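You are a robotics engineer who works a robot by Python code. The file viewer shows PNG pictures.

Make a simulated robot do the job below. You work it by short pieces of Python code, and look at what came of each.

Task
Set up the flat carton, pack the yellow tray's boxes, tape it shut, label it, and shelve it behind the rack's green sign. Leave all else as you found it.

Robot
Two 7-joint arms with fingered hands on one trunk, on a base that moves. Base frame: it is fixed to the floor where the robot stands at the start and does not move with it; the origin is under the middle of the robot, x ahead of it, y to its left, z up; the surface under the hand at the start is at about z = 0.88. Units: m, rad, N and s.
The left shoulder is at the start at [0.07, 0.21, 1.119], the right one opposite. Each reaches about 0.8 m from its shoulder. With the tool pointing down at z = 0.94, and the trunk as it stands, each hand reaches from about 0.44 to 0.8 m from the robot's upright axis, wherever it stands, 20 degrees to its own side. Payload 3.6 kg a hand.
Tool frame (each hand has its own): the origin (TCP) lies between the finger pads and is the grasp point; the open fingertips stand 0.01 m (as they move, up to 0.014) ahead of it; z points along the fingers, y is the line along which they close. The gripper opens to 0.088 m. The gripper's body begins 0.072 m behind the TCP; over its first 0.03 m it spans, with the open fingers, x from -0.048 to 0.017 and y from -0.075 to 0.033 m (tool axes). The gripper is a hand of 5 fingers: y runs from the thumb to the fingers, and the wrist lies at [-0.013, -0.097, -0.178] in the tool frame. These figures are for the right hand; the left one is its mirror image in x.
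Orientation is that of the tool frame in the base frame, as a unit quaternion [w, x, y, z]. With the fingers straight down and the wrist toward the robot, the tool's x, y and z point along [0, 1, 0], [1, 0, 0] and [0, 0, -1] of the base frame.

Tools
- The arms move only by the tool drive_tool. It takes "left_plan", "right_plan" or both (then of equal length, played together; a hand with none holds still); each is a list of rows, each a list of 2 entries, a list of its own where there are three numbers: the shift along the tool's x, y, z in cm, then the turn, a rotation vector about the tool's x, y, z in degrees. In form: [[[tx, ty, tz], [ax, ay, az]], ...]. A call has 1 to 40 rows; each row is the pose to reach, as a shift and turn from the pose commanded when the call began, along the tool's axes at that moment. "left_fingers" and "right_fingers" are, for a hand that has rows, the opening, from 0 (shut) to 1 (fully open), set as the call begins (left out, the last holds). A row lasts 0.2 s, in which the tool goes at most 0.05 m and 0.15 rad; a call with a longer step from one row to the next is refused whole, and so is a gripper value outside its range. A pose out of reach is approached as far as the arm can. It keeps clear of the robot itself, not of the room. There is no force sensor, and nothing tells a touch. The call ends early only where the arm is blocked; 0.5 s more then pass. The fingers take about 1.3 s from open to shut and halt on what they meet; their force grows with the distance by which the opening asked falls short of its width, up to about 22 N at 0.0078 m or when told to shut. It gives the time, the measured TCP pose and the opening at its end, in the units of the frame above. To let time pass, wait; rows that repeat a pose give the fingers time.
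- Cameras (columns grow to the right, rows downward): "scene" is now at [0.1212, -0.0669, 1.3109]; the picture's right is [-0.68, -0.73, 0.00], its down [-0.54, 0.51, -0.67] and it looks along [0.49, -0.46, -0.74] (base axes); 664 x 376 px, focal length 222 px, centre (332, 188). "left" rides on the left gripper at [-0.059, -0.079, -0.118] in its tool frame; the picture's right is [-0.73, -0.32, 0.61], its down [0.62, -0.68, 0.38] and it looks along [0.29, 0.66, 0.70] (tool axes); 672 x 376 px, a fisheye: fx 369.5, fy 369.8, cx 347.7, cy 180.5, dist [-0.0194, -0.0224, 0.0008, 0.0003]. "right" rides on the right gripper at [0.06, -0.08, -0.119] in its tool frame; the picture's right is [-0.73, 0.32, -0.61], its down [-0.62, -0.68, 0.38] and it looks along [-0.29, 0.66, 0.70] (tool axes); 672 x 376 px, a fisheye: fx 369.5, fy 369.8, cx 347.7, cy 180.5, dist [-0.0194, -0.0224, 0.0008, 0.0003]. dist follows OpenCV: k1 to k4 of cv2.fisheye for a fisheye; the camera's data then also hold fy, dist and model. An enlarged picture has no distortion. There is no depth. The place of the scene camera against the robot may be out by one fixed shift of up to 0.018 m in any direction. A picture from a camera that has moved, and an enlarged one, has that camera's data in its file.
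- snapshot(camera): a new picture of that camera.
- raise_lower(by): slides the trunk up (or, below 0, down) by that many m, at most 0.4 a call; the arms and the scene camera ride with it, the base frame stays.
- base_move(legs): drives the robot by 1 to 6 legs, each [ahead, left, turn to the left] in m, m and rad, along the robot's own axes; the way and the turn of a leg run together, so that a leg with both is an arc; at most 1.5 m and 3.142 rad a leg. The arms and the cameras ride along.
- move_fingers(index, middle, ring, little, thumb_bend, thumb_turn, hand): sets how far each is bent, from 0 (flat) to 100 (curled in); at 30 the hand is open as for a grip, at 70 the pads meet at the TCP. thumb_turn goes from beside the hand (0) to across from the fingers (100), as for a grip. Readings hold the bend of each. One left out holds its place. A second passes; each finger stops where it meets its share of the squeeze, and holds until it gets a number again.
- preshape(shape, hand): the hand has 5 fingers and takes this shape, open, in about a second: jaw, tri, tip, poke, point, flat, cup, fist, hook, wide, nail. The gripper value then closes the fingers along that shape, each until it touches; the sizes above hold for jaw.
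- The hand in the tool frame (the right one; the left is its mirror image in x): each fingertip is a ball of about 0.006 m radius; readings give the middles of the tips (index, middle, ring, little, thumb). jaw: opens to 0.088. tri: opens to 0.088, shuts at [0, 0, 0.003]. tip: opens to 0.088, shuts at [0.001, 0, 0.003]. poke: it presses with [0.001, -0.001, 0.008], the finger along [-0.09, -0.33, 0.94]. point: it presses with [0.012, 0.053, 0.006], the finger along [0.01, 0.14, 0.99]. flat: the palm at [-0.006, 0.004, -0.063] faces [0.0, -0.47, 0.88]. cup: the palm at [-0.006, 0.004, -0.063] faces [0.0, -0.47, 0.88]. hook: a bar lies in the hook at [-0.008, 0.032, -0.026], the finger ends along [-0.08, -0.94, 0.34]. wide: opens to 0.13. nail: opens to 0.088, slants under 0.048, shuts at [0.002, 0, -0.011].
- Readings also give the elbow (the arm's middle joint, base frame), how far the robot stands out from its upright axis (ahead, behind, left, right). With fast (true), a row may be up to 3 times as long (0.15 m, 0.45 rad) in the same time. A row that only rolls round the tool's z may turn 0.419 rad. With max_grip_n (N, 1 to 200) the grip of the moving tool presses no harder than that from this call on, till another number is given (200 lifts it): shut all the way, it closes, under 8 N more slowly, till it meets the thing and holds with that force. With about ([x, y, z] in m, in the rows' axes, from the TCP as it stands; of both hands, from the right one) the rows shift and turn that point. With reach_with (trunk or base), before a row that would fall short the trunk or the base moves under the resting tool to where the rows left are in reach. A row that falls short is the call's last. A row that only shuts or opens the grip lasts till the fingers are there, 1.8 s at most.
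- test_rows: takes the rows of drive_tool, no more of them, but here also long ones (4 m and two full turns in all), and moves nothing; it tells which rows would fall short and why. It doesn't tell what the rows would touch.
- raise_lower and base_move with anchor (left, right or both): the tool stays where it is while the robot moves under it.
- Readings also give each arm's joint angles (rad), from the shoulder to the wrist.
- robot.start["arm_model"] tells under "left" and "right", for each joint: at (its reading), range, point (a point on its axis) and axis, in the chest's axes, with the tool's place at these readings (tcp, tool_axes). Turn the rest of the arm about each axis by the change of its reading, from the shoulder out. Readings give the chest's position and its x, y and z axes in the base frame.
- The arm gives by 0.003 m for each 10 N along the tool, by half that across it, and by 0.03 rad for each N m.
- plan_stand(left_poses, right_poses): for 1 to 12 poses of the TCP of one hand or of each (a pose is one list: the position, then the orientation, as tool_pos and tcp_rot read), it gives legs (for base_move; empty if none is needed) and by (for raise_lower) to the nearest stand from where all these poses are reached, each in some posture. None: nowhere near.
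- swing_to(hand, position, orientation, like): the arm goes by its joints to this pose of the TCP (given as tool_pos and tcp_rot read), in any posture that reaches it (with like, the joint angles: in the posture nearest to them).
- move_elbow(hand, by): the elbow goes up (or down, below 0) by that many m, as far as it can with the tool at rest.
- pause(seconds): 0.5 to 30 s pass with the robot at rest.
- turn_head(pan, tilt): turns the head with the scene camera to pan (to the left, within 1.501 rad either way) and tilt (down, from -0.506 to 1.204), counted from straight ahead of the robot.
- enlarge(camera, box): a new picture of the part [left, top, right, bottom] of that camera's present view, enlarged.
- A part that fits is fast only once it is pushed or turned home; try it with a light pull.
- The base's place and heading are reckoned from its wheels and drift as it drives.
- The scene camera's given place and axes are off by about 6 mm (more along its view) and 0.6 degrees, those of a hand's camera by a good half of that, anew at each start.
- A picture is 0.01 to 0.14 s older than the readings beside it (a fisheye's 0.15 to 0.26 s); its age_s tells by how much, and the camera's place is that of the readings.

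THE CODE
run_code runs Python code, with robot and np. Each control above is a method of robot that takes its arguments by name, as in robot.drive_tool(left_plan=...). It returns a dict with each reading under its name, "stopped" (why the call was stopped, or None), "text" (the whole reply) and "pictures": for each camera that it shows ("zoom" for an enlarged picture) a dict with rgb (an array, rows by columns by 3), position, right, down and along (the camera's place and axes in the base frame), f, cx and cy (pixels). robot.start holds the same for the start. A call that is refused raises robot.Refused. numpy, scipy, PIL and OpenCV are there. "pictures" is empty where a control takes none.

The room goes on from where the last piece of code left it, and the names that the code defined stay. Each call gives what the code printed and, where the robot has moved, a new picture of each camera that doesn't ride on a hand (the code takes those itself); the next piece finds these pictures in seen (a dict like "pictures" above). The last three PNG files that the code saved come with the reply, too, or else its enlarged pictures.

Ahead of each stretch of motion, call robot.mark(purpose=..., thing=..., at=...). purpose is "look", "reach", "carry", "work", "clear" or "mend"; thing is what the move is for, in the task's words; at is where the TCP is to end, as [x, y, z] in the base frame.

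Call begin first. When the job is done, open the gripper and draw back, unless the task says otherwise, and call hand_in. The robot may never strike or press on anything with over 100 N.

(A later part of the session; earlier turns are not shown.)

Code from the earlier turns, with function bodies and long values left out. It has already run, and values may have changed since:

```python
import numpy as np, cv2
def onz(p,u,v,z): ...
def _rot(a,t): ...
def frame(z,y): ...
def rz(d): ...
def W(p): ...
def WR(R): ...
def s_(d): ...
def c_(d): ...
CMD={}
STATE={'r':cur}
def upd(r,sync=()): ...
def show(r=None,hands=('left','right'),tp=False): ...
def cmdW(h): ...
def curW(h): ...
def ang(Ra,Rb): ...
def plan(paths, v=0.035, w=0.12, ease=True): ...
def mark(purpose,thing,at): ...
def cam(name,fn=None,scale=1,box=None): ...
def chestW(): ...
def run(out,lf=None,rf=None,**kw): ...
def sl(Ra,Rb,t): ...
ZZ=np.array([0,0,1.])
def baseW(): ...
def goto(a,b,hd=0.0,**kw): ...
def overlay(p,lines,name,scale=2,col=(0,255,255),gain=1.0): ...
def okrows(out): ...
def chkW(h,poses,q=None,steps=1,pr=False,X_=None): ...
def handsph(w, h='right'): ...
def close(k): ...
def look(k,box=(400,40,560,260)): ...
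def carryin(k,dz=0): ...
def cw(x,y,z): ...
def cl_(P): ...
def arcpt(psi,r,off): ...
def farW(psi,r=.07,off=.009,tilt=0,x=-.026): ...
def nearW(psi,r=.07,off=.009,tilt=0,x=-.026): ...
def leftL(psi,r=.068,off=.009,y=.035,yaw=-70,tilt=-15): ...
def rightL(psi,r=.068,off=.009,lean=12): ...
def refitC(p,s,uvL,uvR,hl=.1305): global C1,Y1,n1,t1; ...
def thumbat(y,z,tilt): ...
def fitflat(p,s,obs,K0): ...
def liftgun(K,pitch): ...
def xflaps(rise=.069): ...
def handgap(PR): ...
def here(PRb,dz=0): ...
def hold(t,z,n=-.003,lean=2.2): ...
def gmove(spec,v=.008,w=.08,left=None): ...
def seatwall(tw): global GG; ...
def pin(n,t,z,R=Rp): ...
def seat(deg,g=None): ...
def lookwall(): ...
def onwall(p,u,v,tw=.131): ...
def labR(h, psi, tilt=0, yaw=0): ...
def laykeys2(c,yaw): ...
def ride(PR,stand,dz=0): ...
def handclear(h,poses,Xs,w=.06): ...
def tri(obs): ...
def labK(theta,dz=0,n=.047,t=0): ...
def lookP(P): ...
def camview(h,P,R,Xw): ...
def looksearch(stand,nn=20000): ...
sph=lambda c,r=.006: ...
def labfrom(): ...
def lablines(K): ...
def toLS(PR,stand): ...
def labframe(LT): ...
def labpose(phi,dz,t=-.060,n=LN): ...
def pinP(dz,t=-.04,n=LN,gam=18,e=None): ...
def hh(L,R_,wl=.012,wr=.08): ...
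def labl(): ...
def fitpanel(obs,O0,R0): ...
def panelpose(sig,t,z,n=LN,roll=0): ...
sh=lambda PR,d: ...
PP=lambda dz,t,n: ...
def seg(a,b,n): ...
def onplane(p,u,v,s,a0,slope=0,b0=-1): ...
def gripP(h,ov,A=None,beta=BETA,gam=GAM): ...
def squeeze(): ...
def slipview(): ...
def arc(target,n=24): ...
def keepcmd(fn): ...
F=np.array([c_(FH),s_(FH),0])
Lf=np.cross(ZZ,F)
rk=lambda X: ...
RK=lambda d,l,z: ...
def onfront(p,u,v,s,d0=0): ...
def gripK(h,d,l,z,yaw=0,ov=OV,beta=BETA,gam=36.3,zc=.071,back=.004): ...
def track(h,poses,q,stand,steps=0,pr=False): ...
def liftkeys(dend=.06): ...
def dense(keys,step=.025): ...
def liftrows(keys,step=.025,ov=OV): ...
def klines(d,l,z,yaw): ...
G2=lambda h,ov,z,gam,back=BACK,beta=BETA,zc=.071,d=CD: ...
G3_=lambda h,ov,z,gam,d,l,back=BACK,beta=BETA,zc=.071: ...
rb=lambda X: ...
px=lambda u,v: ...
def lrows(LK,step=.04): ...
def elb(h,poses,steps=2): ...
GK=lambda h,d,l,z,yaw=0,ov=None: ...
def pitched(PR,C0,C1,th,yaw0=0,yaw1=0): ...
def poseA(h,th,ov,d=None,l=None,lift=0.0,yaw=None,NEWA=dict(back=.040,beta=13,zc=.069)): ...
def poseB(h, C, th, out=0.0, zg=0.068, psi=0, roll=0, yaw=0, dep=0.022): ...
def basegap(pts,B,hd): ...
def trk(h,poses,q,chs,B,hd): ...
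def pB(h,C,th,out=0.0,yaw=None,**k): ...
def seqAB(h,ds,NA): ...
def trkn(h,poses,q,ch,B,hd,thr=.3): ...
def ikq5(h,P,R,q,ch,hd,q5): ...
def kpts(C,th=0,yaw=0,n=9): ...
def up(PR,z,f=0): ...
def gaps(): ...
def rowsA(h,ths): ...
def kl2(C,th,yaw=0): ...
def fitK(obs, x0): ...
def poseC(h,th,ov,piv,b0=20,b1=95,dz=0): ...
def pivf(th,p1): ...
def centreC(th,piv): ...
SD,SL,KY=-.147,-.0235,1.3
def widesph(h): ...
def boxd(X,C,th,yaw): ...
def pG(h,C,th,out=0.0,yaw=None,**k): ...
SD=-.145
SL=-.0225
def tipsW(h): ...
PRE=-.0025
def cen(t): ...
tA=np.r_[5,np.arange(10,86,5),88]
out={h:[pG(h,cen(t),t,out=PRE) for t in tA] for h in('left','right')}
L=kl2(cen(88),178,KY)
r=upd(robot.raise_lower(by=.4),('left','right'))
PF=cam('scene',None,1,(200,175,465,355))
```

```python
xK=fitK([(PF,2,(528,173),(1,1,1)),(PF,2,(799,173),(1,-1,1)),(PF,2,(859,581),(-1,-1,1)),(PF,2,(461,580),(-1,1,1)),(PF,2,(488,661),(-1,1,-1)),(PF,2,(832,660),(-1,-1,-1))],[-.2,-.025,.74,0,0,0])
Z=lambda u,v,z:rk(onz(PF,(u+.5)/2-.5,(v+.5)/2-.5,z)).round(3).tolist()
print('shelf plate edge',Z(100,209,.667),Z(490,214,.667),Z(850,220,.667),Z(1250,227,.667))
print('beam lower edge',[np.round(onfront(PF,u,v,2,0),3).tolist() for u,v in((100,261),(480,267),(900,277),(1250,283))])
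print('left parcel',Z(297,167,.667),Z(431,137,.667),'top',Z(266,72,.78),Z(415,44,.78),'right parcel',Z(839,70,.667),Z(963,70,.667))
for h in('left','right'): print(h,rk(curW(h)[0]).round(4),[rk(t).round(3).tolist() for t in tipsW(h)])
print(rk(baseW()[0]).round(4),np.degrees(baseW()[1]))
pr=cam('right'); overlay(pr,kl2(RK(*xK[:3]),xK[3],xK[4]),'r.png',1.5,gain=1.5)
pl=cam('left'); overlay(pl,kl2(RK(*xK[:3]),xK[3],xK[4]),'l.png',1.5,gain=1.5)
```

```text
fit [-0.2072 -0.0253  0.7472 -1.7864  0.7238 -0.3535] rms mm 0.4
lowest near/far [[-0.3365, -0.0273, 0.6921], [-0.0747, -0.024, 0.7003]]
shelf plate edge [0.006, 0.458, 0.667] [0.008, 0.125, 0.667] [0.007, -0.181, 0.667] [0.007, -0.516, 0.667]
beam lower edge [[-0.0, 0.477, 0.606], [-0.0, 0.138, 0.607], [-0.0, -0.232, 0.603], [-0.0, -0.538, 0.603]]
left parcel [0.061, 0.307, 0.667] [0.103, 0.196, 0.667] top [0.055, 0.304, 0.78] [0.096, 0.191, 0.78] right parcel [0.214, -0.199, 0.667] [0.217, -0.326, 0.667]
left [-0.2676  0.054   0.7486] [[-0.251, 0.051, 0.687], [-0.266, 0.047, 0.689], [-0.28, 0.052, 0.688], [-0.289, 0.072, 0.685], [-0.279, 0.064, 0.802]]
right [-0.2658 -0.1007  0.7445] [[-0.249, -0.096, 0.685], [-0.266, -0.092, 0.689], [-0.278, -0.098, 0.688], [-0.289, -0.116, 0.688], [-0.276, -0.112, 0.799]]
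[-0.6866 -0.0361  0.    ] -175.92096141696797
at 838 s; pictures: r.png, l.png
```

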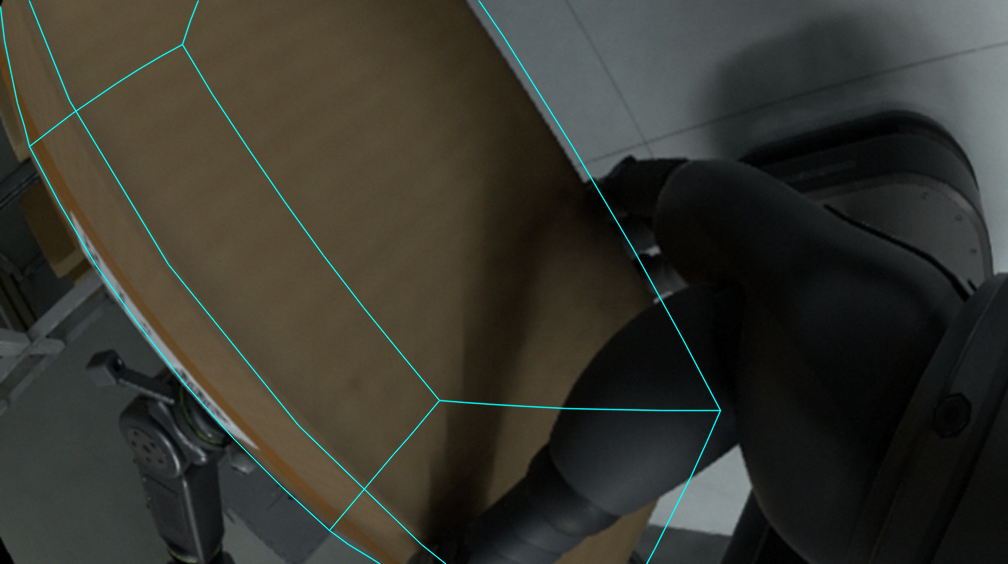

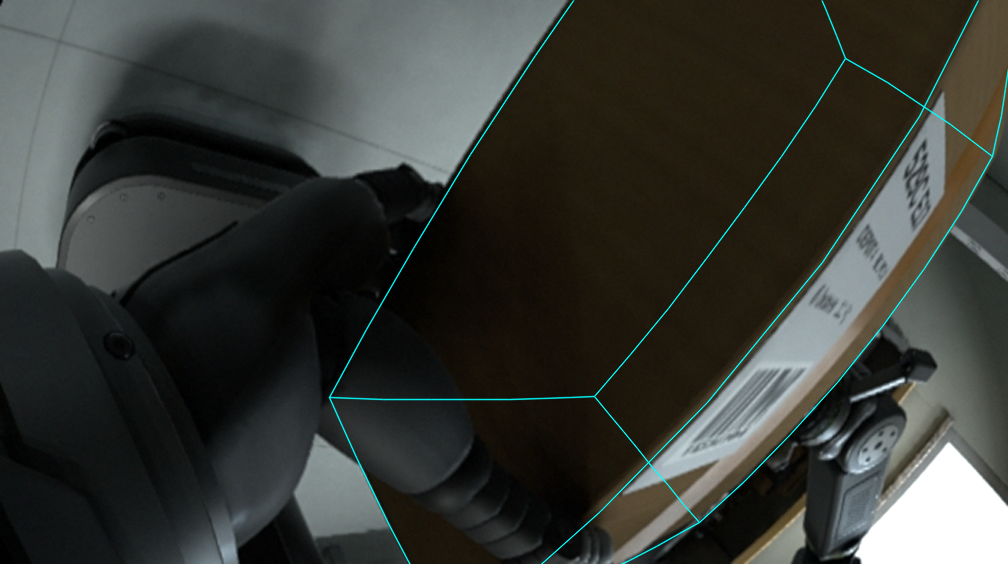

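```python
p,h_=baseW(); B_before=p.copy(); C_before=RK(*xK[:3]); Hb={h:curW(h) for h in('left','right')}
tg=RK(-.515,-.023,0); goto(tg[0],tg[1],h_)
squeeze(); print(rk(baseW()[0]).round(4),np.degrees(baseW()[1]))
for h in('left','right'): print(h,rk(curW(h)[0]).round(4),[rk(t).round(3).tolist() for t in tipsW(h)])
_=slipview()
PF=cam('scene',None,1,(180,185,485,357)); overlay(PF,[],'f.png',2,gain=1.6)
```

```text
left err tool mm [0. 0. 0.] rot [0. 0. 0.] bend [20.0, 24.0, 24.0, 19.0, 0.0, 100.0] tips [[-0.005, 0.063, -0.008], [0.01, 0.059, -0.002], [0.023, 0.058, -0.003], [0.0, -0.055, -0.002]]
right err tool mm [0. 0. 0.] rot [0. 0. 0.] bend [23.0, 26.0, 27.0, 29.0, 7.0, 98.0] tips [[0.004, 0.061, -0.006], [-0.01, 0.056, 0.001], [-0.024, 0.054, -0.001], [0.0, -0.057, -0.002]]
span 0.1534 cmd 0.1534
[-0.5082 -0.017   0.    ] -175.63448251940258
left [-0.0887  0.0678  0.7476] [[-0.072, 0.065, 0.686], [-0.088, 0.062, 0.688], [-0.101, 0.065, 0.686], [-0.11, 0.085, 0.684], [-0.098, 0.078, 0.801]]
right [-0.0863 -0.0856  0.7455] [[-0.07, -0.08, 0.687], [-0.086, -0.077, 0.69], [-0.099, -0.082, 0.688], [-0.11, -0.101, 0.69], [-0.096, -0.097, 0.801]]
at 840 s; pictures: scene, slip.png, f.png
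```

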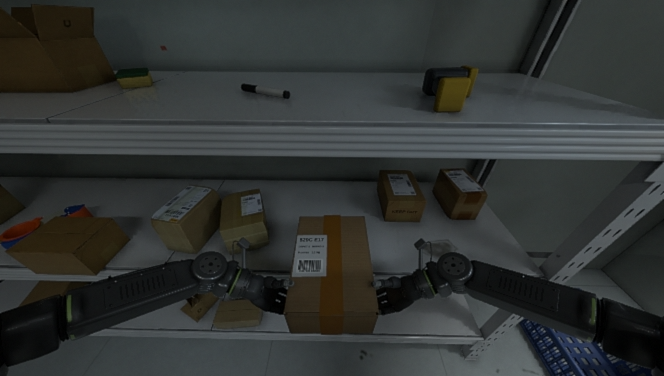

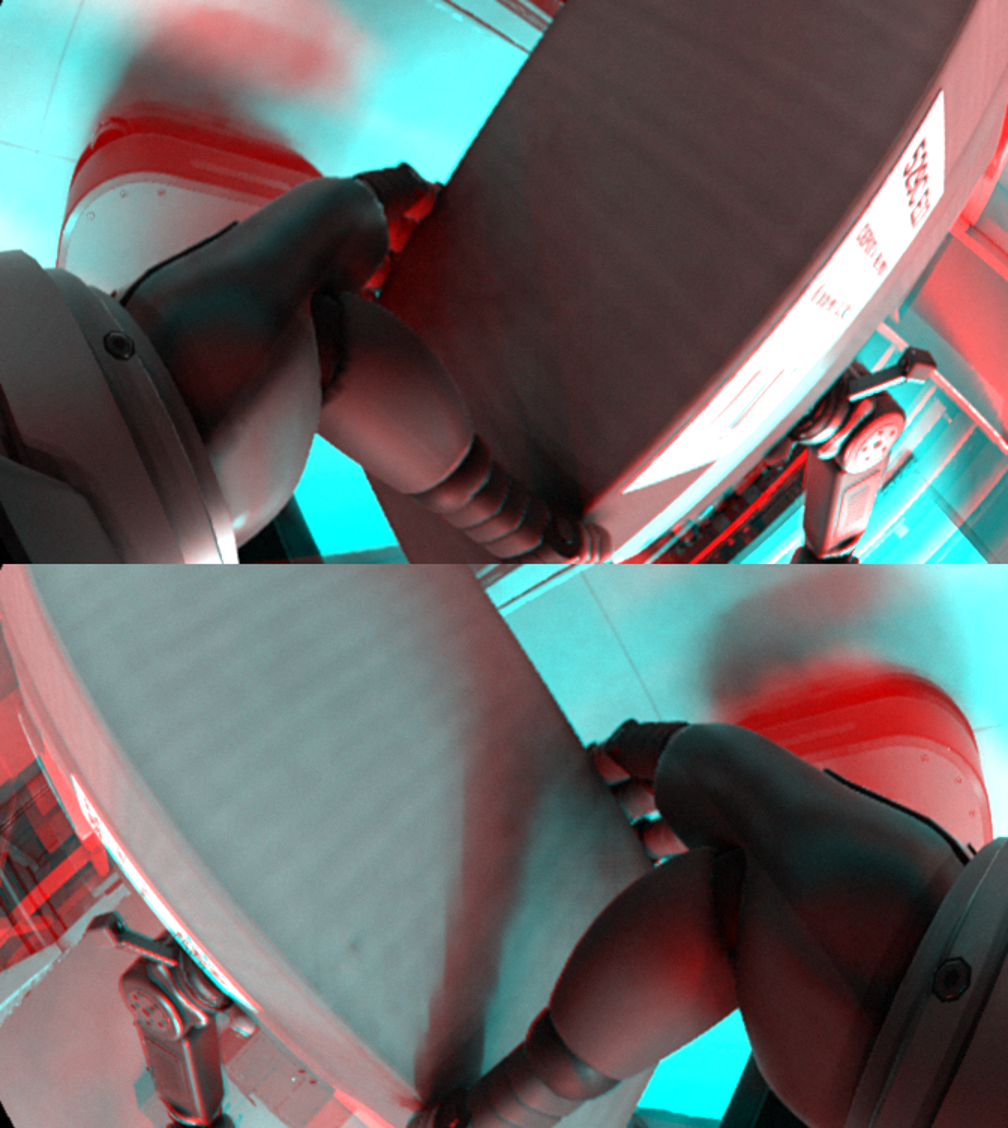

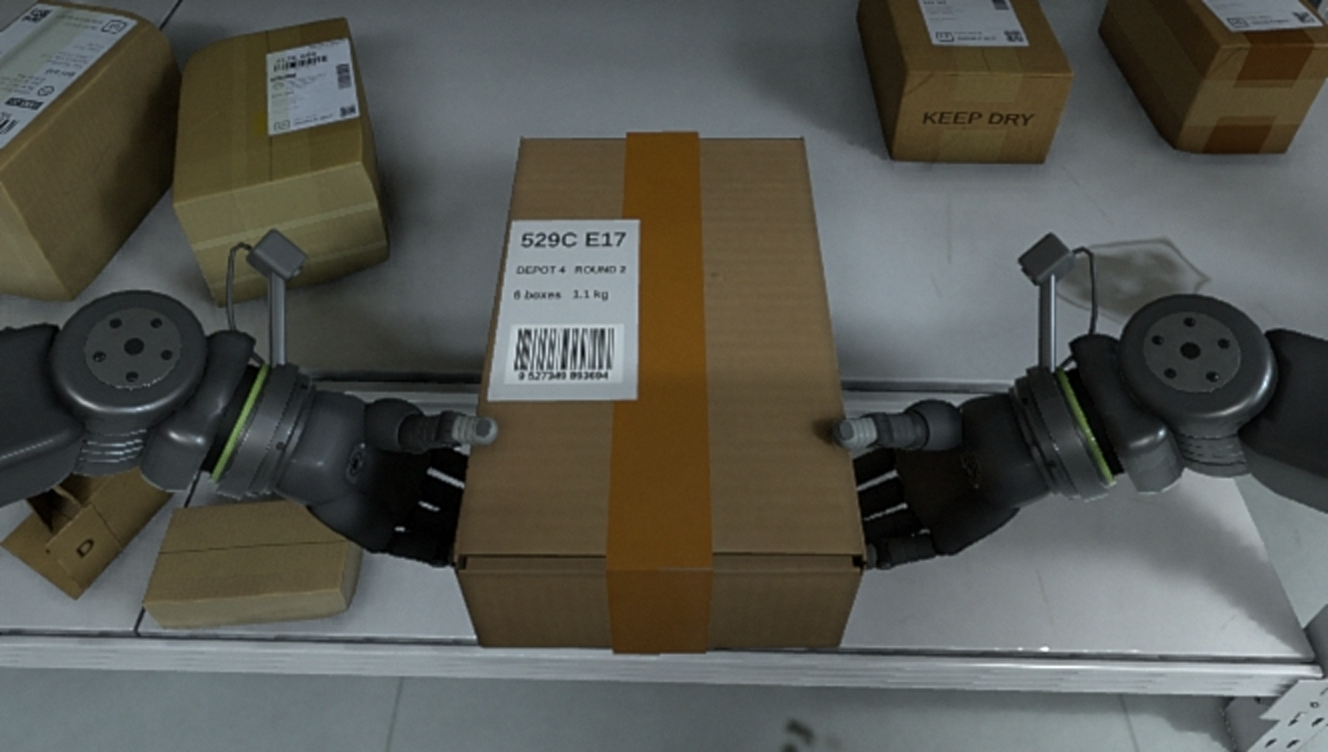

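```python
xK=fitK([(PF,2,(521,138),(1,1,1)),(PF,2,(804,138),(1,-1,1)),(PF,2,(866,560),(-1,-1,1)),(PF,2,(453,560),(-1,1,1)),(PF,2,(480,646),(-1,1,-1)),(PF,2,(840,646),(-1,-1,-1))],[-.03,-.01,.74,0,0,0])
print('left parcel',Z(216,304,.667),Z(387,260,.667),'right parcel',Z(893,160,.667),Z(1045,163,.667))
PZ=cam('scene',None,1,(245,250,420,320)); 
overlay(PZ,[[RK(d,l,z) for l in np.linspace(-.3,.3,5)] for d,z in((.007,.667),(0,.66),(0,.604))],'z.png',2,gain=2)
pr=cam('right'); pl=cam('left'); LL=[[RK(d,l,z) for l in np.linspace(-.55,.6,60)] for d,z in((.007,.667),(0,.604),(0.007,.228),(0,.158))]
overlay(pr,LL,'r.png',1.5,gain=1.8); overlay(pl,LL,'l.png',1.5,gain=1.8)
```

```text
fit [-0.0288 -0.0106  0.7474 -1.3584  0.8061 -0.3774] rms mm 0.34
lowest near/far [[-0.1586, -0.0128, 0.6933], [0.1033, -0.0091, 0.6995]]
left parcel [0.063, 0.31, 0.667] [0.104, 0.197, 0.667] right parcel [0.216, -0.2, 0.667] [0.216, -0.326, 0.667]
at 840 s; pictures: z.png, r.png, l.png
```

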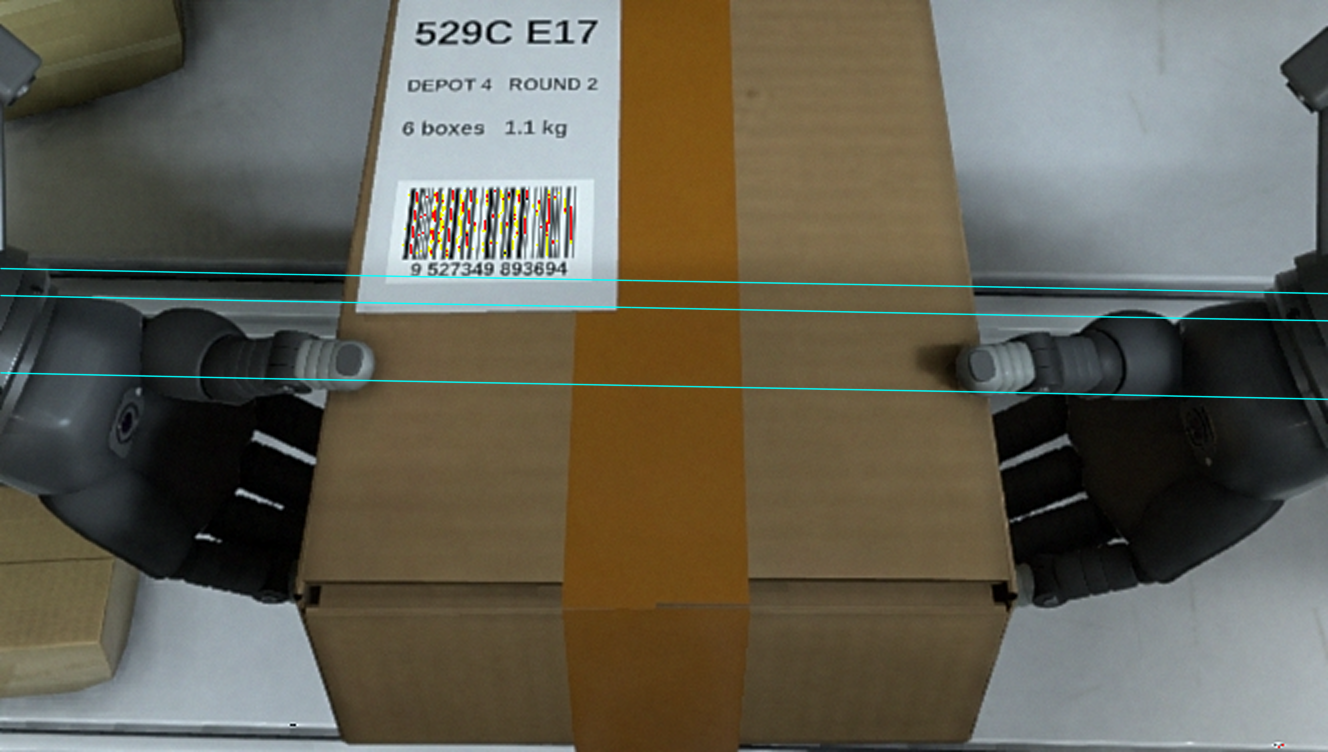

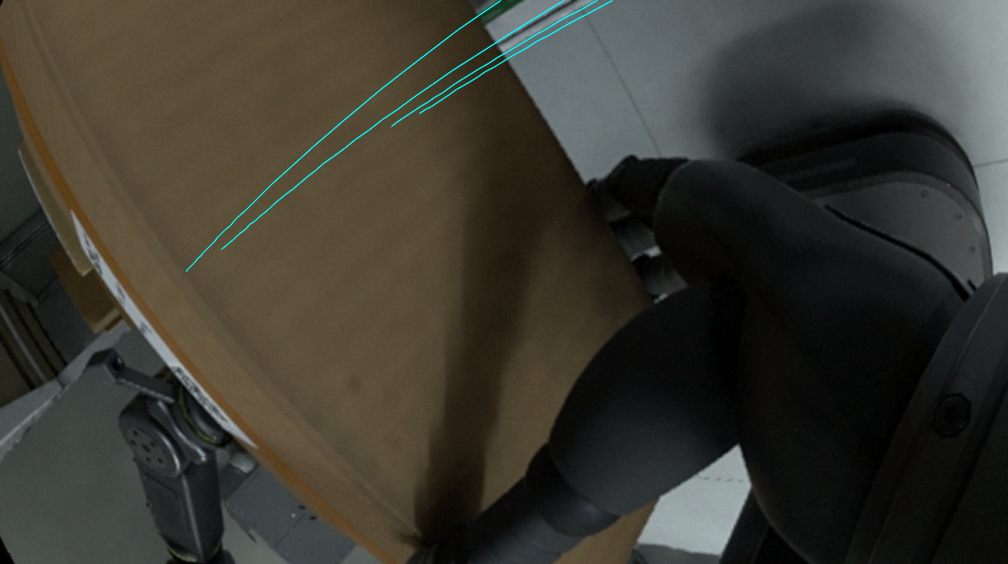

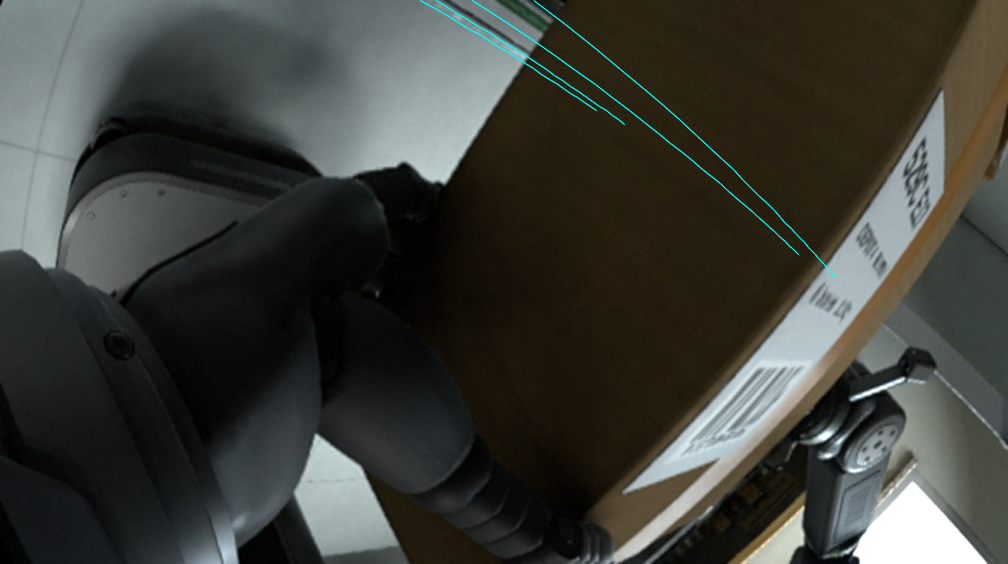

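```python
C0=RK(*xK[:3]); H0={h:cmdW(h) for h in('left','right')}
def held(h,dd,dz,f=1.0,out=-.0015):
    m=Lf if h=='right' else -Lf; P,R=H0[h]; Rr=rz(-.8*f)@_rot(Lf,np.radians(1.3*f))
    return C0+F*dd+ZZ*dz+Rr@(P-m*out-C0),Rr@R
out=plan({h:[held(h,.04,-.006,.9),held(h,.049,-.018),held(h,.049,-.0305)] for h in('left','right')},[.016,.009,.004]); print(len(out['left']))
XP=np.array([RK(d,l,z) for d,l in [(.104+(.063-.104)*f,.197+(.31-.197)*f) for f in np.linspace(0,1,8)]+[(.104+.17*f,.197+.05*f) for f in np.linspace(0,1,8)] for z in np.linspace(.667,.785,8)])
XB=np.array([RK(d,l,z) for l in np.arange(-.45,.45,.005) for d,z in((0,.604),(0,.62),(0,.635),(0,.65),(0,.66),(.007,.667),(.03,.667),(.05,.667))])
for h in out:
    print(h,chkW(h,out[h],X_=np.vstack([XP,XB[::7]]))[:2],'parcel',min(handclear(h,out[h],XP,.106)),'beam',min(handclear(h,out[h],XB,.106)))
assert okrows(out)
mark('carry','carton',out['right'][-1][0])
try: run(out)
except RuntimeError as e: print(e)
squeeze()
for h in('left','right'): print(h,rk(curW(h)[0]).round(4),rk(cmdW(h)[0]).round(4),[rk(t).round(3).tolist() for t in tipsW(h)])
_=slipview()
PF=cam('scene',None,1,(180,175,485,347)); overlay(PF,klines(.02,-.0106,.667,0),'f.png',2,gain=1.6)
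```

```text
9
left (0.47, 0.017) parcel 0.048 beam 0.013
right (0.51, 0.013) parcel 0.289 beam 0.012
left err tool mm [ 1.4 -2.6 -2.1] rot [-0.2 -0.   0.5] bend [21.0, 24.0, 24.0, 19.0, 0.0, 100.0] tips [[-0.005, 0.063, -0.008], [0.01, 0.059, -0.002], [0.023, 0.058, -0.003], [0.002, -0.055, -0.003]]
right err tool mm [-1.  -1.7 -0.9] rot [-0.3  0.1 -0.1] bend [24.0, 26.0, 27.0, 29.0, 10.0, 99.0] tips [[0.005, 0.06, -0.004], [-0.01, 0.056, 0.002], [-0.023, 0.054, -0.001], [-0.002, -0.057, -0.002]]
span 0.1544 cmd 0.1504
left [-0.04    0.0698  0.7205] [-0.0386  0.0671  0.7185] [[-0.024, 0.067, 0.659], [-0.04, 0.064, 0.661], [-0.053, 0.067, 0.659], [-0.062, 0.087, 0.657], [-0.05, 0.081, 0.773]]
right [-0.0394 -0.0846  0.7177] [-0.0383 -0.0833  0.7163] [[-0.024, -0.078, 0.659], [-0.04, -0.076, 0.662], [-0.053, -0.081, 0.661], [-0.064, -0.1, 0.663], [-0.05, -0.096, 0.773]]
at 842 s; pictures: scene, slip.png, f.png
```

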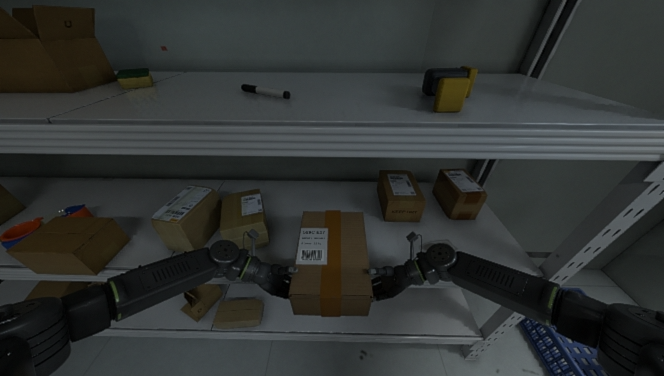

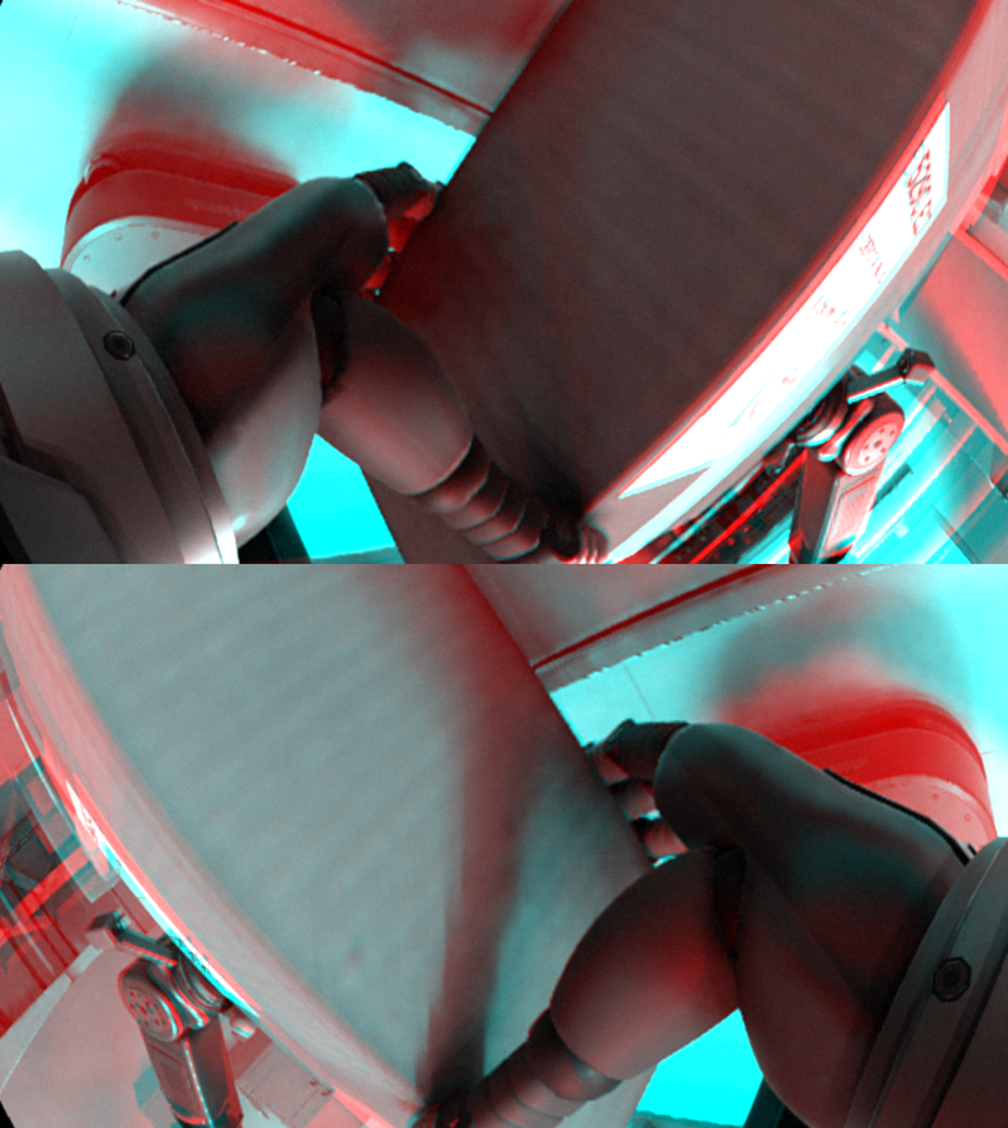

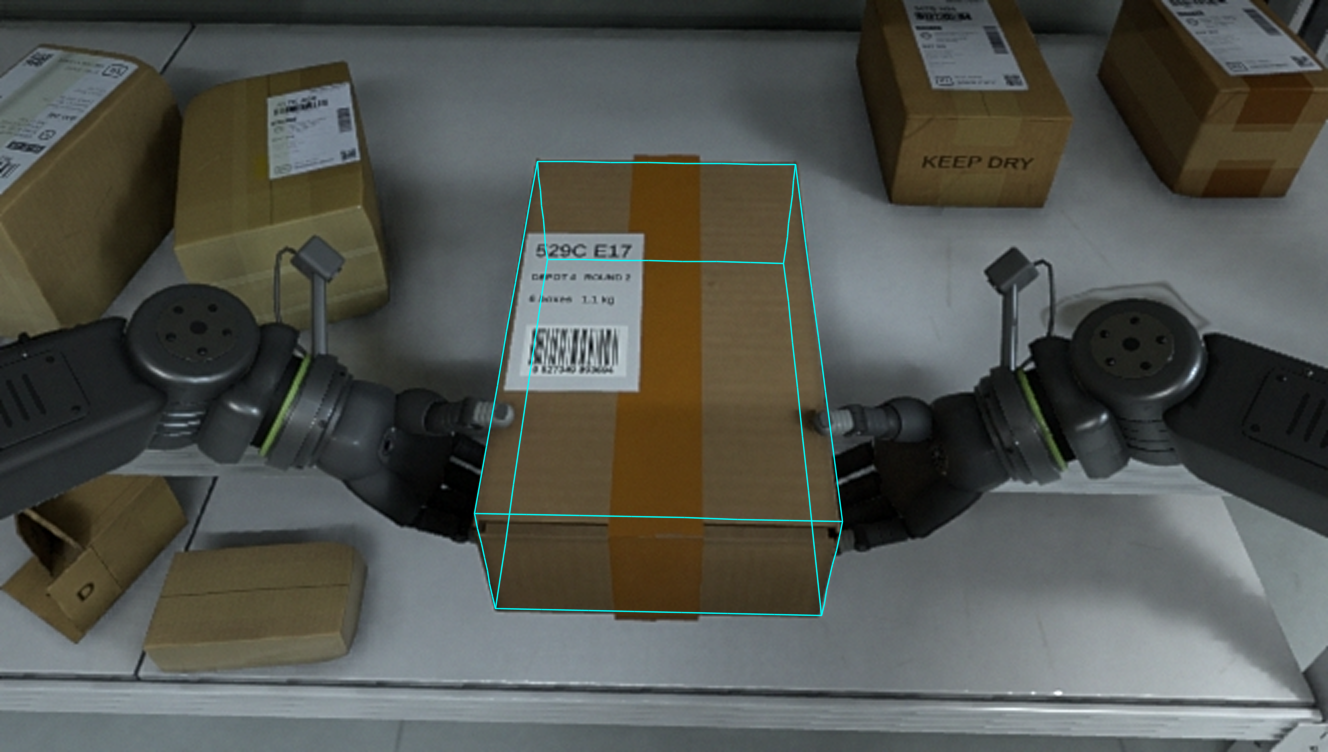

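```python
zd=F*c_(28)+Lf*s_(28); RP=frame(zd*c_(12)-ZZ*s_(12),-ZZ*c_(12)-zd*s_(12))
NW=-.111; PLs=-.012
pp=lambda d:(RK(d,PLs,.724),RP)
a0=cmdW('right'); XK=kpts(RK(.02,-.0106,.7185),0,0,27)
o1={'right':[a0,a0]+plan({'right':[(a0[0]-Lf*.05-F*.012,a0[1])]},.016)['right']}
W1=o1['right'][-1]; keep=CMD['right']; CMD['right']=(W(W1[0]),WR(W1[1]))
o2=plan({'right':[(RK(-.135,-.125,.722),sl(a0[1],RP,.35)),(RK(-.15,-.05,.724),sl(a0[1],RP,.85)),pp(NW-.022)]},[.03,.028,.018],.13)
CMD['right']=keep
push=[pp(d) for d in np.linspace(NW-.02,.03,9)]
XALL=np.vstack([XP,XB[::7]])
print(chkW('right',o1['right']+o2['right']+push,X_=XALL,steps=0), len(o2['right']))
c2=handclear('right',o2['right'][:3],XK,.1)+handclear('right',o2['right'][3:],XK,.04); print(c2, 'beam',min(handclear('right',o2['right']+push,XB,.0)),'hands',min(hh(cmdW('left'),p,.106,.0) for p in o2['right']+push))
assert min(c2)>.004 and okrows({'right':o1['right']+o2['right']+push})
mark('reach','carton',pp(NW-.01)[0])
run(o1,rf=1.0); print(STATE['r']['right_width'],STATE['r']['right_bend'])
run(o2,rf=0.0); show()
print([rk(t).round(3).tolist() for t in tipsW('right')])
PF=cam('scene',None,1,(180,185,485,357)); overlay(PF,klines(.02,-.0106,.667,0),'f.png',2,gain=1.6)
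```

```text
(-0.62, 0.013, array([ 0.0478, -0.3714, -0.3025,  1.8395,  2.8323,  1.2788, -0.2286])) 13
[0.01, 0.01, 0.011, 0.017, 0.02, 0.021, 0.024, 0.027, 0.029, 0.028, 0.023, 0.014, 0.01] beam 0.027 hands 0.051
29 rows: right hand would fall short: row 21, 24, 25, 26, 27, 28, 29 (row 21: the arm would meet the robot's body; short by 0.004 m and 0.017 rad; another posture of the arm reaches the last pose; with reach_with the robot looks for a place from which the rows are in reach)
Traceback (most recent call last):
  File "code387", line 13, in <module>
    assert min(c2)>.004 and okrows({'right':o1['right']+o2['right']+push})
           ^^^^^^^^^^^^^^^^^^^^^^^^^^^^^^^^^^^^^^^^^^^^^^^^^^^^^^^^^^^^^^^
AssertionError
at 842 s; pictures: scene
```

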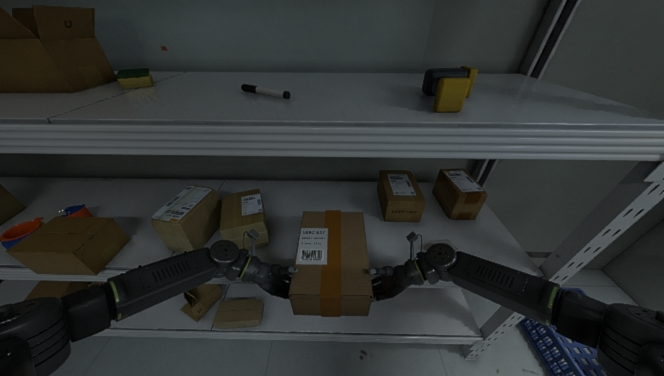

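```python
B,hd=baseW()
def build(az,el,ro):
    zd=F*c_(az)+Lf*s_(az); z=zd*c_(el)-ZZ*s_(el); RP=frame(z,-ZZ*c_(el)-zd*s_(el)); RP=_rot(z,np.radians(ro))@RP
    pp=lambda d:(RK(d,PLs,.722),RP)
    keep=CMD['right']; CMD['right']=(W(W1[0]),WR(W1[1]))
    o2=plan({'right':[(RK(-.13,-.125,.72),sl(a0[1],RP,.4)),(RK(-.143,-.055,.722),sl(a0[1],RP,.9)),pp(NW-.022)]},[.03,.028,.018],.13); CMD['right']=keep
    return RP,o2,[pp(d) for d in np.linspace(NW-.02,.03,9)]
for az in(45,55,65):
  for el in(5,20,35):
    for ro in(0,-20,20):
        RP,o2,push=build(az,el,ro); S=o1['right']+o2['right']+push
        w,g,dq,qs=trkn('right',S,STATE['r']['right_joint angles'],chestW(),B,hd)
        C,rad=handsph(0,'right'); X_=push[0][0]+C@RP.T; fw=(X_-push[0][0])@F+rad; dd=boxd(pp(NW-.03)[0]+C@RP.T,RK(.02,-.0106,.7185),0,0)-rad
        print(az,el,ro,'|',w,dq,'q2min',qs[:,1].min().round(2),'q4max',qs[:,3].max().round(2),'beam',min(handclear('right',push,XB,.0)),'first',int(dd.argmin()),round(.03-dd.min(),3),qs[len(S)-9].round(2))
```

```text
45 5 0 | -0.19 0.72 q2min 0.32 q4max 2.36 beam 0.021 first 0 0.012 [ 1.52  0.4  -2.54  2.29  2.83  1.06  2.04]
45 5 -20 | -0.57 0.96 q2min 0.32 q4max 2.37 beam 0.016 first 0 0.014 [ 0.25  0.63 -1.26  2.28  2.83  1.17  0.52]
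45 5 20 | 0.03 0.42 q2min 0.46 q4max 2.31 beam 0.021 first 0 0.011 [ 1.52  0.55 -2.44  2.28  2.83  0.74  2.22]
45 20 0 | -0.26 0.83 q2min 0.15 q4max 2.38 beam 0.029 first 0 0.011 [-0.2   0.16 -0.55  2.3   0.14 -1.38  2.97]
45 20 -20 | -0.04 0.72 q2min -0.37 q4max 2.42 beam 0.026 first 0 0.013 [-0.4  -0.23 -0.47  2.32 -0.28 -1.38  2.36]
45 20 20 | -0.4 1.06 q2min 0.04 q4max 2.33 beam 0.03 first 16 0.011 [-0.28  0.04 -0.37  2.26  0.39 -1.38  2.97]
45 35 0 | -0.81 0.73 q2min 0.16 q4max 2.36 beam 0.039 first 16 0.011 [-0.21  0.17 -0.58  2.24  0.08 -1.38  2.97]
45 35 -20 | -0.56 0.87 q2min -0.37 q4max 2.39 beam 0.035 first 0 0.012 [-0.46 -0.37 -0.49  2.26 -0.52 -1.38  2.25]
45 35 20 | -0.95 0.8 q2min -0.04 q4max 2.29 beam 0.039 first 16 0.012 [-0.33 -0.04 -0.41  2.22  0.19 -1.38  2.97]
55 5 0 | 0.08 1.02 q2min 0.19 q4max 2.32 beam 0.021 first 0 0.013 [-0.25  0.22 -0.43  2.28  0.44 -1.2   2.72]
55 5 -20 | -0.16 0.78 q2min 0.33 q4max 2.35 beam 0.015 first 0 0.014 [ 1.5   0.39 -2.54  2.28  2.83  1.16  1.63]
55 5 20 | 0.07 0.56 q2min 0.55 q4max 2.25 beam 0.021 first 0 0.011 [ 1.57  0.59 -2.46  2.22  2.74  0.5   2.2 ]
55 20 0 | -0.2 0.81 q2min 0.27 q4max 2.36 beam 0.03 first 0 0.012 [-0.04  0.35 -0.61  2.28  0.4  -1.38  2.97]
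55 20 -20 | -0.07 0.8 q2min 0.25 q4max 2.4 beam 0.025 first 0 0.013 [ 0.06  0.44 -0.83  2.32  0.12 -1.38  2.97]
55 20 20 | -0.37 0.97 q2min 0.25 q4max 2.28 beam 0.029 first 16 0.011 [-0.11  0.27 -0.42  2.2   0.67 -1.38  2.97]
55 35 0 | -0.74 0.66 q2min 0.37 q4max 2.32 beam 0.039 first 0 0.011 [ 0.05  0.44 -0.67  2.2   0.47 -1.38  2.97]
55 35 -20 | -0.59 0.65 q2min 0.41 q4max 2.39 beam 0.035 first 0 0.013 [ 0.2   0.54 -0.91  2.25  0.28 -1.38  2.97]
55 35 20 | -0.91 0.84 q2min 0.32 q4max 2.26 beam 0.039 first 16 0.011 [-0.07  0.32 -0.48  2.14  0.66 -1.38  2.97]
65 5 0 | 0.08 1.01 q2min 0.36 q4max 2.26 beam 0.021 first 0 0.012 [-0.03  0.51 -0.6   2.23  0.68 -1.08  2.8 ]
65 5 -20 | 0.09 0.82 q2min 0.32 q4max 2.31 beam 0.015 first 0 0.014 [-0.12  0.48 -0.64  2.27  0.35 -0.97  2.65]
65 5 20 | 0.05 0.99 q2min 0.44 q4max 2.18 beam 0.022 first 0 0.01 [-0.01  0.46 -0.5   2.15  0.99 -1.2   2.88]
65 20 0 | -0.08 0.77 q2min 0.43 q4max 2.31 beam 0.029 first 0 0.012 [ 0.15  0.49 -0.71  2.25  0.62 -1.38  2.97]
65 20 -20 | 0.03 0.61 q2min 0.43 q4max 2.36 beam 0.024 first 0 0.014 [ 0.06  0.44 -0.75  2.31  0.29 -1.38  2.75]
65 20 20 | -0.27 0.97 q2min 0.39 q4max 2.23 beam 0.03 first 16 0.01 [ 0.09  0.44 -0.55  2.14  0.91 -1.38  2.97]
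65 35 0 | -0.57 0.49 q2min 0.41 q4max 2.3 beam 0.039 first 0 0.011 [ 0.34  0.59 -0.86  2.15  0.75 -1.38  2.97]
65 35 -20 | -0.4 0.48 q2min 0.47 q4max 2.36 beam 0.035 first 0 0.013 [ 0.46  0.63 -1.08  2.24  0.5  -1.38  2.97]
65 35 20 | -0.78 0.88 q2min 0.38 q4max 2.22 beam 0.039 first 18 0.013 [ 0.26  0.54 -0.7   2.03  1.01 -1.38  2.97]
at 842 s; pictures: none, as the robot has not moved
```

```python
PLs=-.015; res=[]
for az in(60,70,80):
  for el in(-15,-5,5):
    for ro in(-40,-20,0,20,40,60):
        RP,o2,push=build(az,el,ro); S=o1['right']+o2['right']+push
        w,g,dq,qs=trkn('right',S,STATE['r']['right_joint angles'],chestW(),B,hd)
        C,rad=handsph(0,'right'); dd=boxd(pp(NW-.03)[0]*0+RK(NW-.03,PLs,.722)+C@RP.T,RK(.02,-.0106,.7185),0,0)-rad
        res.append((w,az,el,ro,dq,min(handclear('right',push,XB,.0)),int(dd.argmin()),round(.03-dd.min(),3),round(np.degrees(ang(a0[1],RP))),qs[len(S)-9].round(2),qs[-1].round(2)))
for r_ in sorted(res,key=lambda r:-r[0])[:16]: print(*r_)
```

```text
0.45 80 -5 20 0.23 0.017 18 0.016 36 [ 1.02  0.88 -1.76  1.95  2.15 -0.37  2.2 ] [ 1.04  0.58 -1.51  1.26  2.39 -0.81  1.97]
0.44 70 -5 20 0.29 0.018 0 0.011 42 [ 1.21  0.86 -2.05  2.05  2.11 -0.02  2.37] [ 1.03  0.65 -1.55  1.43  2.33 -0.56  2.13]
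0.37 80 -5 -40 0.31 0.0 2 0.026 39 [ 0.96  0.86 -1.96  2.12  2.35  0.54  0.97] [ 1.    0.69 -1.68  1.61  2.29  0.1   1.2 ]
0.36 80 -15 0 0.15 0.01 0 0.012 24 [ 0.78  0.91 -1.61  1.97  2.38 -0.15  1.52] [ 0.89  0.63 -1.43  1.35  2.51 -0.56  1.49]
0.35 60 -5 20 0.3 0.018 0 0.011 49 [ 1.29  0.8  -2.22  2.14  2.42  0.29  2.16] [ 1.13  0.68 -1.76  1.57  2.41 -0.24  2.22]
0.35 80 5 40 0.18 0.025 19 0.028 56 [ 1.1   0.83 -1.75  1.88  2.22 -0.62  2.54] [ 1.13  0.49 -1.58  1.11  2.43 -1.07  2.3 ]
0.33 60 -15 -40 0.23 -0.002 2 0.017 56 [ 0.    0.68 -1.06  2.09  2.22  0.52  0.64] [ 0.43  0.56 -1.08  1.68  2.54  0.33  0.62]
0.33 70 5 40 0.22 0.024 18 0.019 60 [ 1.2   0.85 -1.92  1.99  2.2  -0.35  2.66] [ 1.15  0.58 -1.64  1.3   2.45 -0.81  2.42]
0.33 80 -5 -20 0.5 0.007 2 0.018 25 [ 1.28  0.8  -2.23  2.12  2.42  0.41  1.41] [ 1.12  0.68 -1.77  1.56  2.32 -0.13  1.55]
0.32 60 5 40 0.25 0.025 16 0.012 65 [ 1.37  0.8  -2.19  2.09  2.37 -0.01  2.62] [ 1.21  0.64 -1.78  1.46  2.52 -0.53  2.5 ]
0.31 60 -15 -20 0.21 0.005 0 0.015 46 [ 0.32  0.82 -1.33  2.13  2.49  0.5   0.92] [ 0.82  0.68 -1.53  1.68  2.55  0.28  1.26]
0.31 60 -15 20 0.16 0.009 0 0.012 47 [ 0.68  0.92 -1.58  2.05  2.48  0.04  1.76] [ 0.84  0.67 -1.42  1.5   2.5  -0.35  1.89]
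0.31 60 -5 40 0.15 0.02 16 0.011 61 [ 0.96  0.91 -1.79  2.03  2.5  -0.14  2.22] [ 0.99  0.65 -1.53  1.41  2.55 -0.58  2.26]
0.31 70 -15 -40 0.22 -0.005 2 0.022 48 [ 0.04  0.74 -1.01  2.06  2.36  0.29  0.55] [ 0.52  0.61 -1.14  1.61  2.54  0.1   0.68]
0.31 70 -15 -20 0.23 0.004 2 0.015 36 [ 0.47  0.88 -1.43  2.09  2.51  0.3   0.97] [ 0.81  0.68 -1.45  1.59  2.53 -0.    1.21]
0.31 70 -15 0 0.19 0.01 0 0.013 33 [ 0.75  0.91 -1.66  2.06  2.5   0.11  1.42] [ 0.89  0.68 -1.49  1.5   2.52 -0.28  1.56]
at 842 s; pictures: none, as the robot has not moved
```

```python
PLs=-.014; RP,o2,push=build(70,-5,20); pp=lambda d:(RK(d,PLs,.722),RP)
c2=handclear('right',o2['right'][:3],XK,.1)+handclear('right',o2['right'][3:],XK,.04); hs=min(hh(cmdW('left'),p,.106,.0) for p in o2['right']+push); print(c2,'hands',hs)
assert min(c2)>.003 and hs>.015 and okrows({'right':o1['right']+o2['right']+push})
mark('reach','carton',pp(NW-.012)[0])
run(o1,rf=1.0); print(STATE['r']['right_width'],STATE['r']['right_bend'])
run(o2,rf=0.0); show()
print([rk(t).round(3).tolist() for t in tipsW('right')])
PF=cam('scene',None,1,(180,185,485,357)); overlay(PF,klines(.02,-.0106,.667,0),'f.png',2,gain=1.6)
```

```text
[0.008, 0.006, 0.01, 0.018, 0.02, 0.019, 0.016, 0.011, 0.008] hands 0.069
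0.1301 [13.0, 15.0, 12.0, 0.0, 0.0, 100.0]
t 847.9 stopped None base [-1.006, -0.3092, -3.123] chest [-0.9886 -0.366   1.0473]
left W [-1.4501 -0.4776  0.7216] err mm [-0.1  2.   3.1] deg [0.  0.9 0.2] w 0.1101 bend [20.0, 24.0, 25.0, 20.0, 0.0, 100.0] q [0.93, 0.82, -1.452, 1.461, 2.393, -0.855, 1.246] elb [-1.21 -0.8   0.91]
right W [-1.3576 -0.3978  0.7246] err mm [ 3.3 -5.   2.6] deg [-0.2 -0.3  0.1] w 0.0702 bend [40.0, 42.0, 41.0, 31.0, 36.0, 98.0] q [1.251, 0.831, -2.101, 2.073, 2.22, 0.023, 2.279] elb [-1.3   0.03  0.96]
[[-0.142, 0.001, 0.686], [-0.154, 0.005, 0.693], [-0.168, 0.005, 0.696], [-0.188, -0.004, 0.69], [-0.122, -0.015, 0.767]]
at 848 s; pictures: scene, f.png
```

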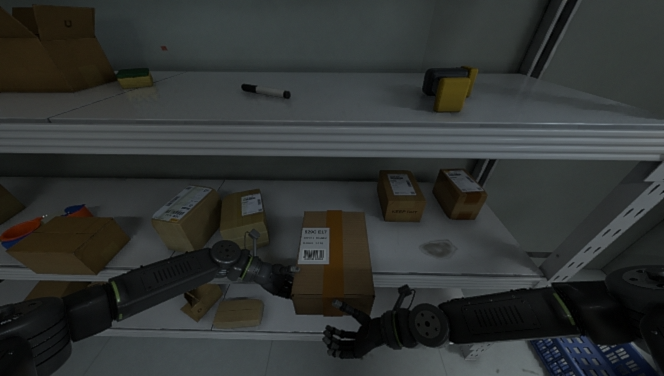

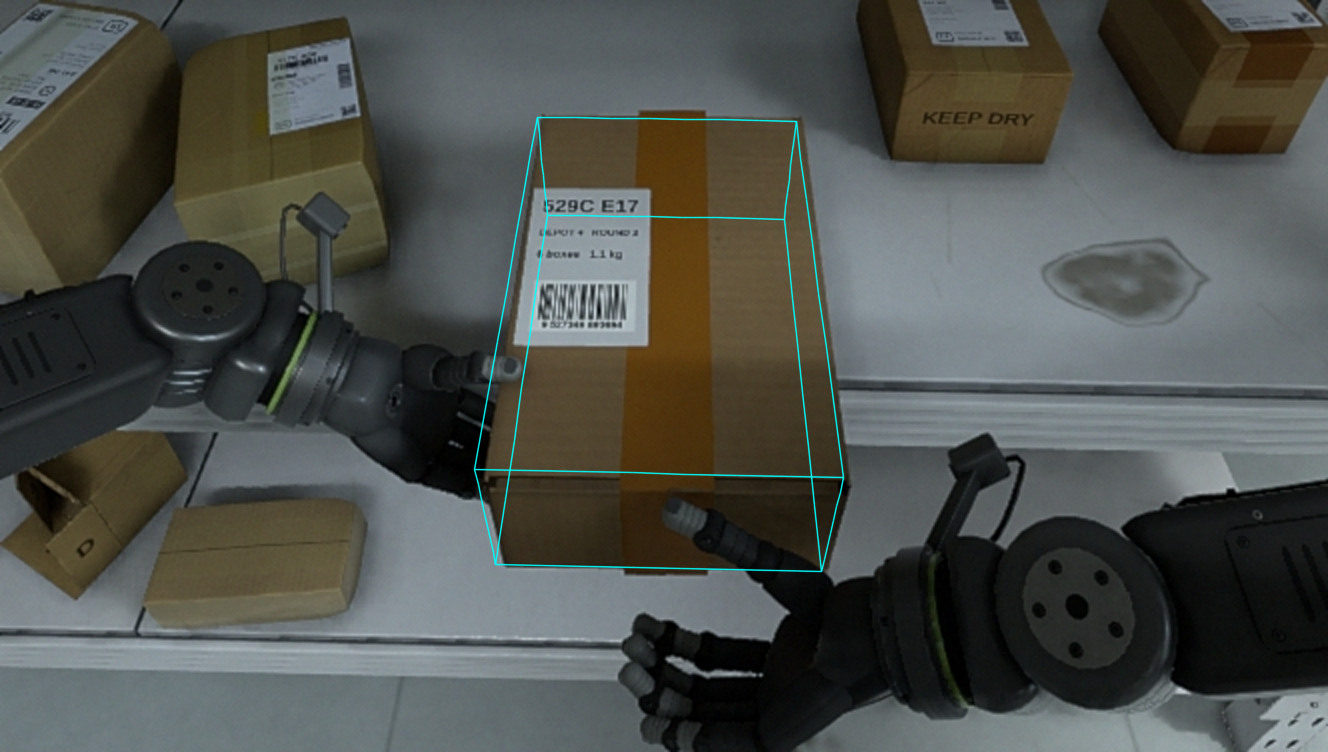

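```python
pr=cam('right'); overlay(pr,[],'r.png',1.5,gain=1.8)
PZ=cam('scene',None,1,(300,285,400,345)); overlay(PZ,[],'z.png',2,gain=2.2)
print(STATE['r']['right_fingertips'],STATE['r']['right_width'], rk(curW('right')[0]).round(4), rk(cmdW('right')[0]).round(4), pr.get('age_s'))
```

```text
[[0.0055, 0.0394, 0.0034], [-0.0096, 0.0374, 0.0038], [-0.0227, 0.0387, -0.0003], [-0.0359, 0.0484, -0.0164], [-0.0001, -0.0446, 0.0028]] 0.0702 [-0.136  -0.0088  0.7246] [-0.133 -0.014  0.722] 0.227
at 850 s; pictures: r.png, z.png
```

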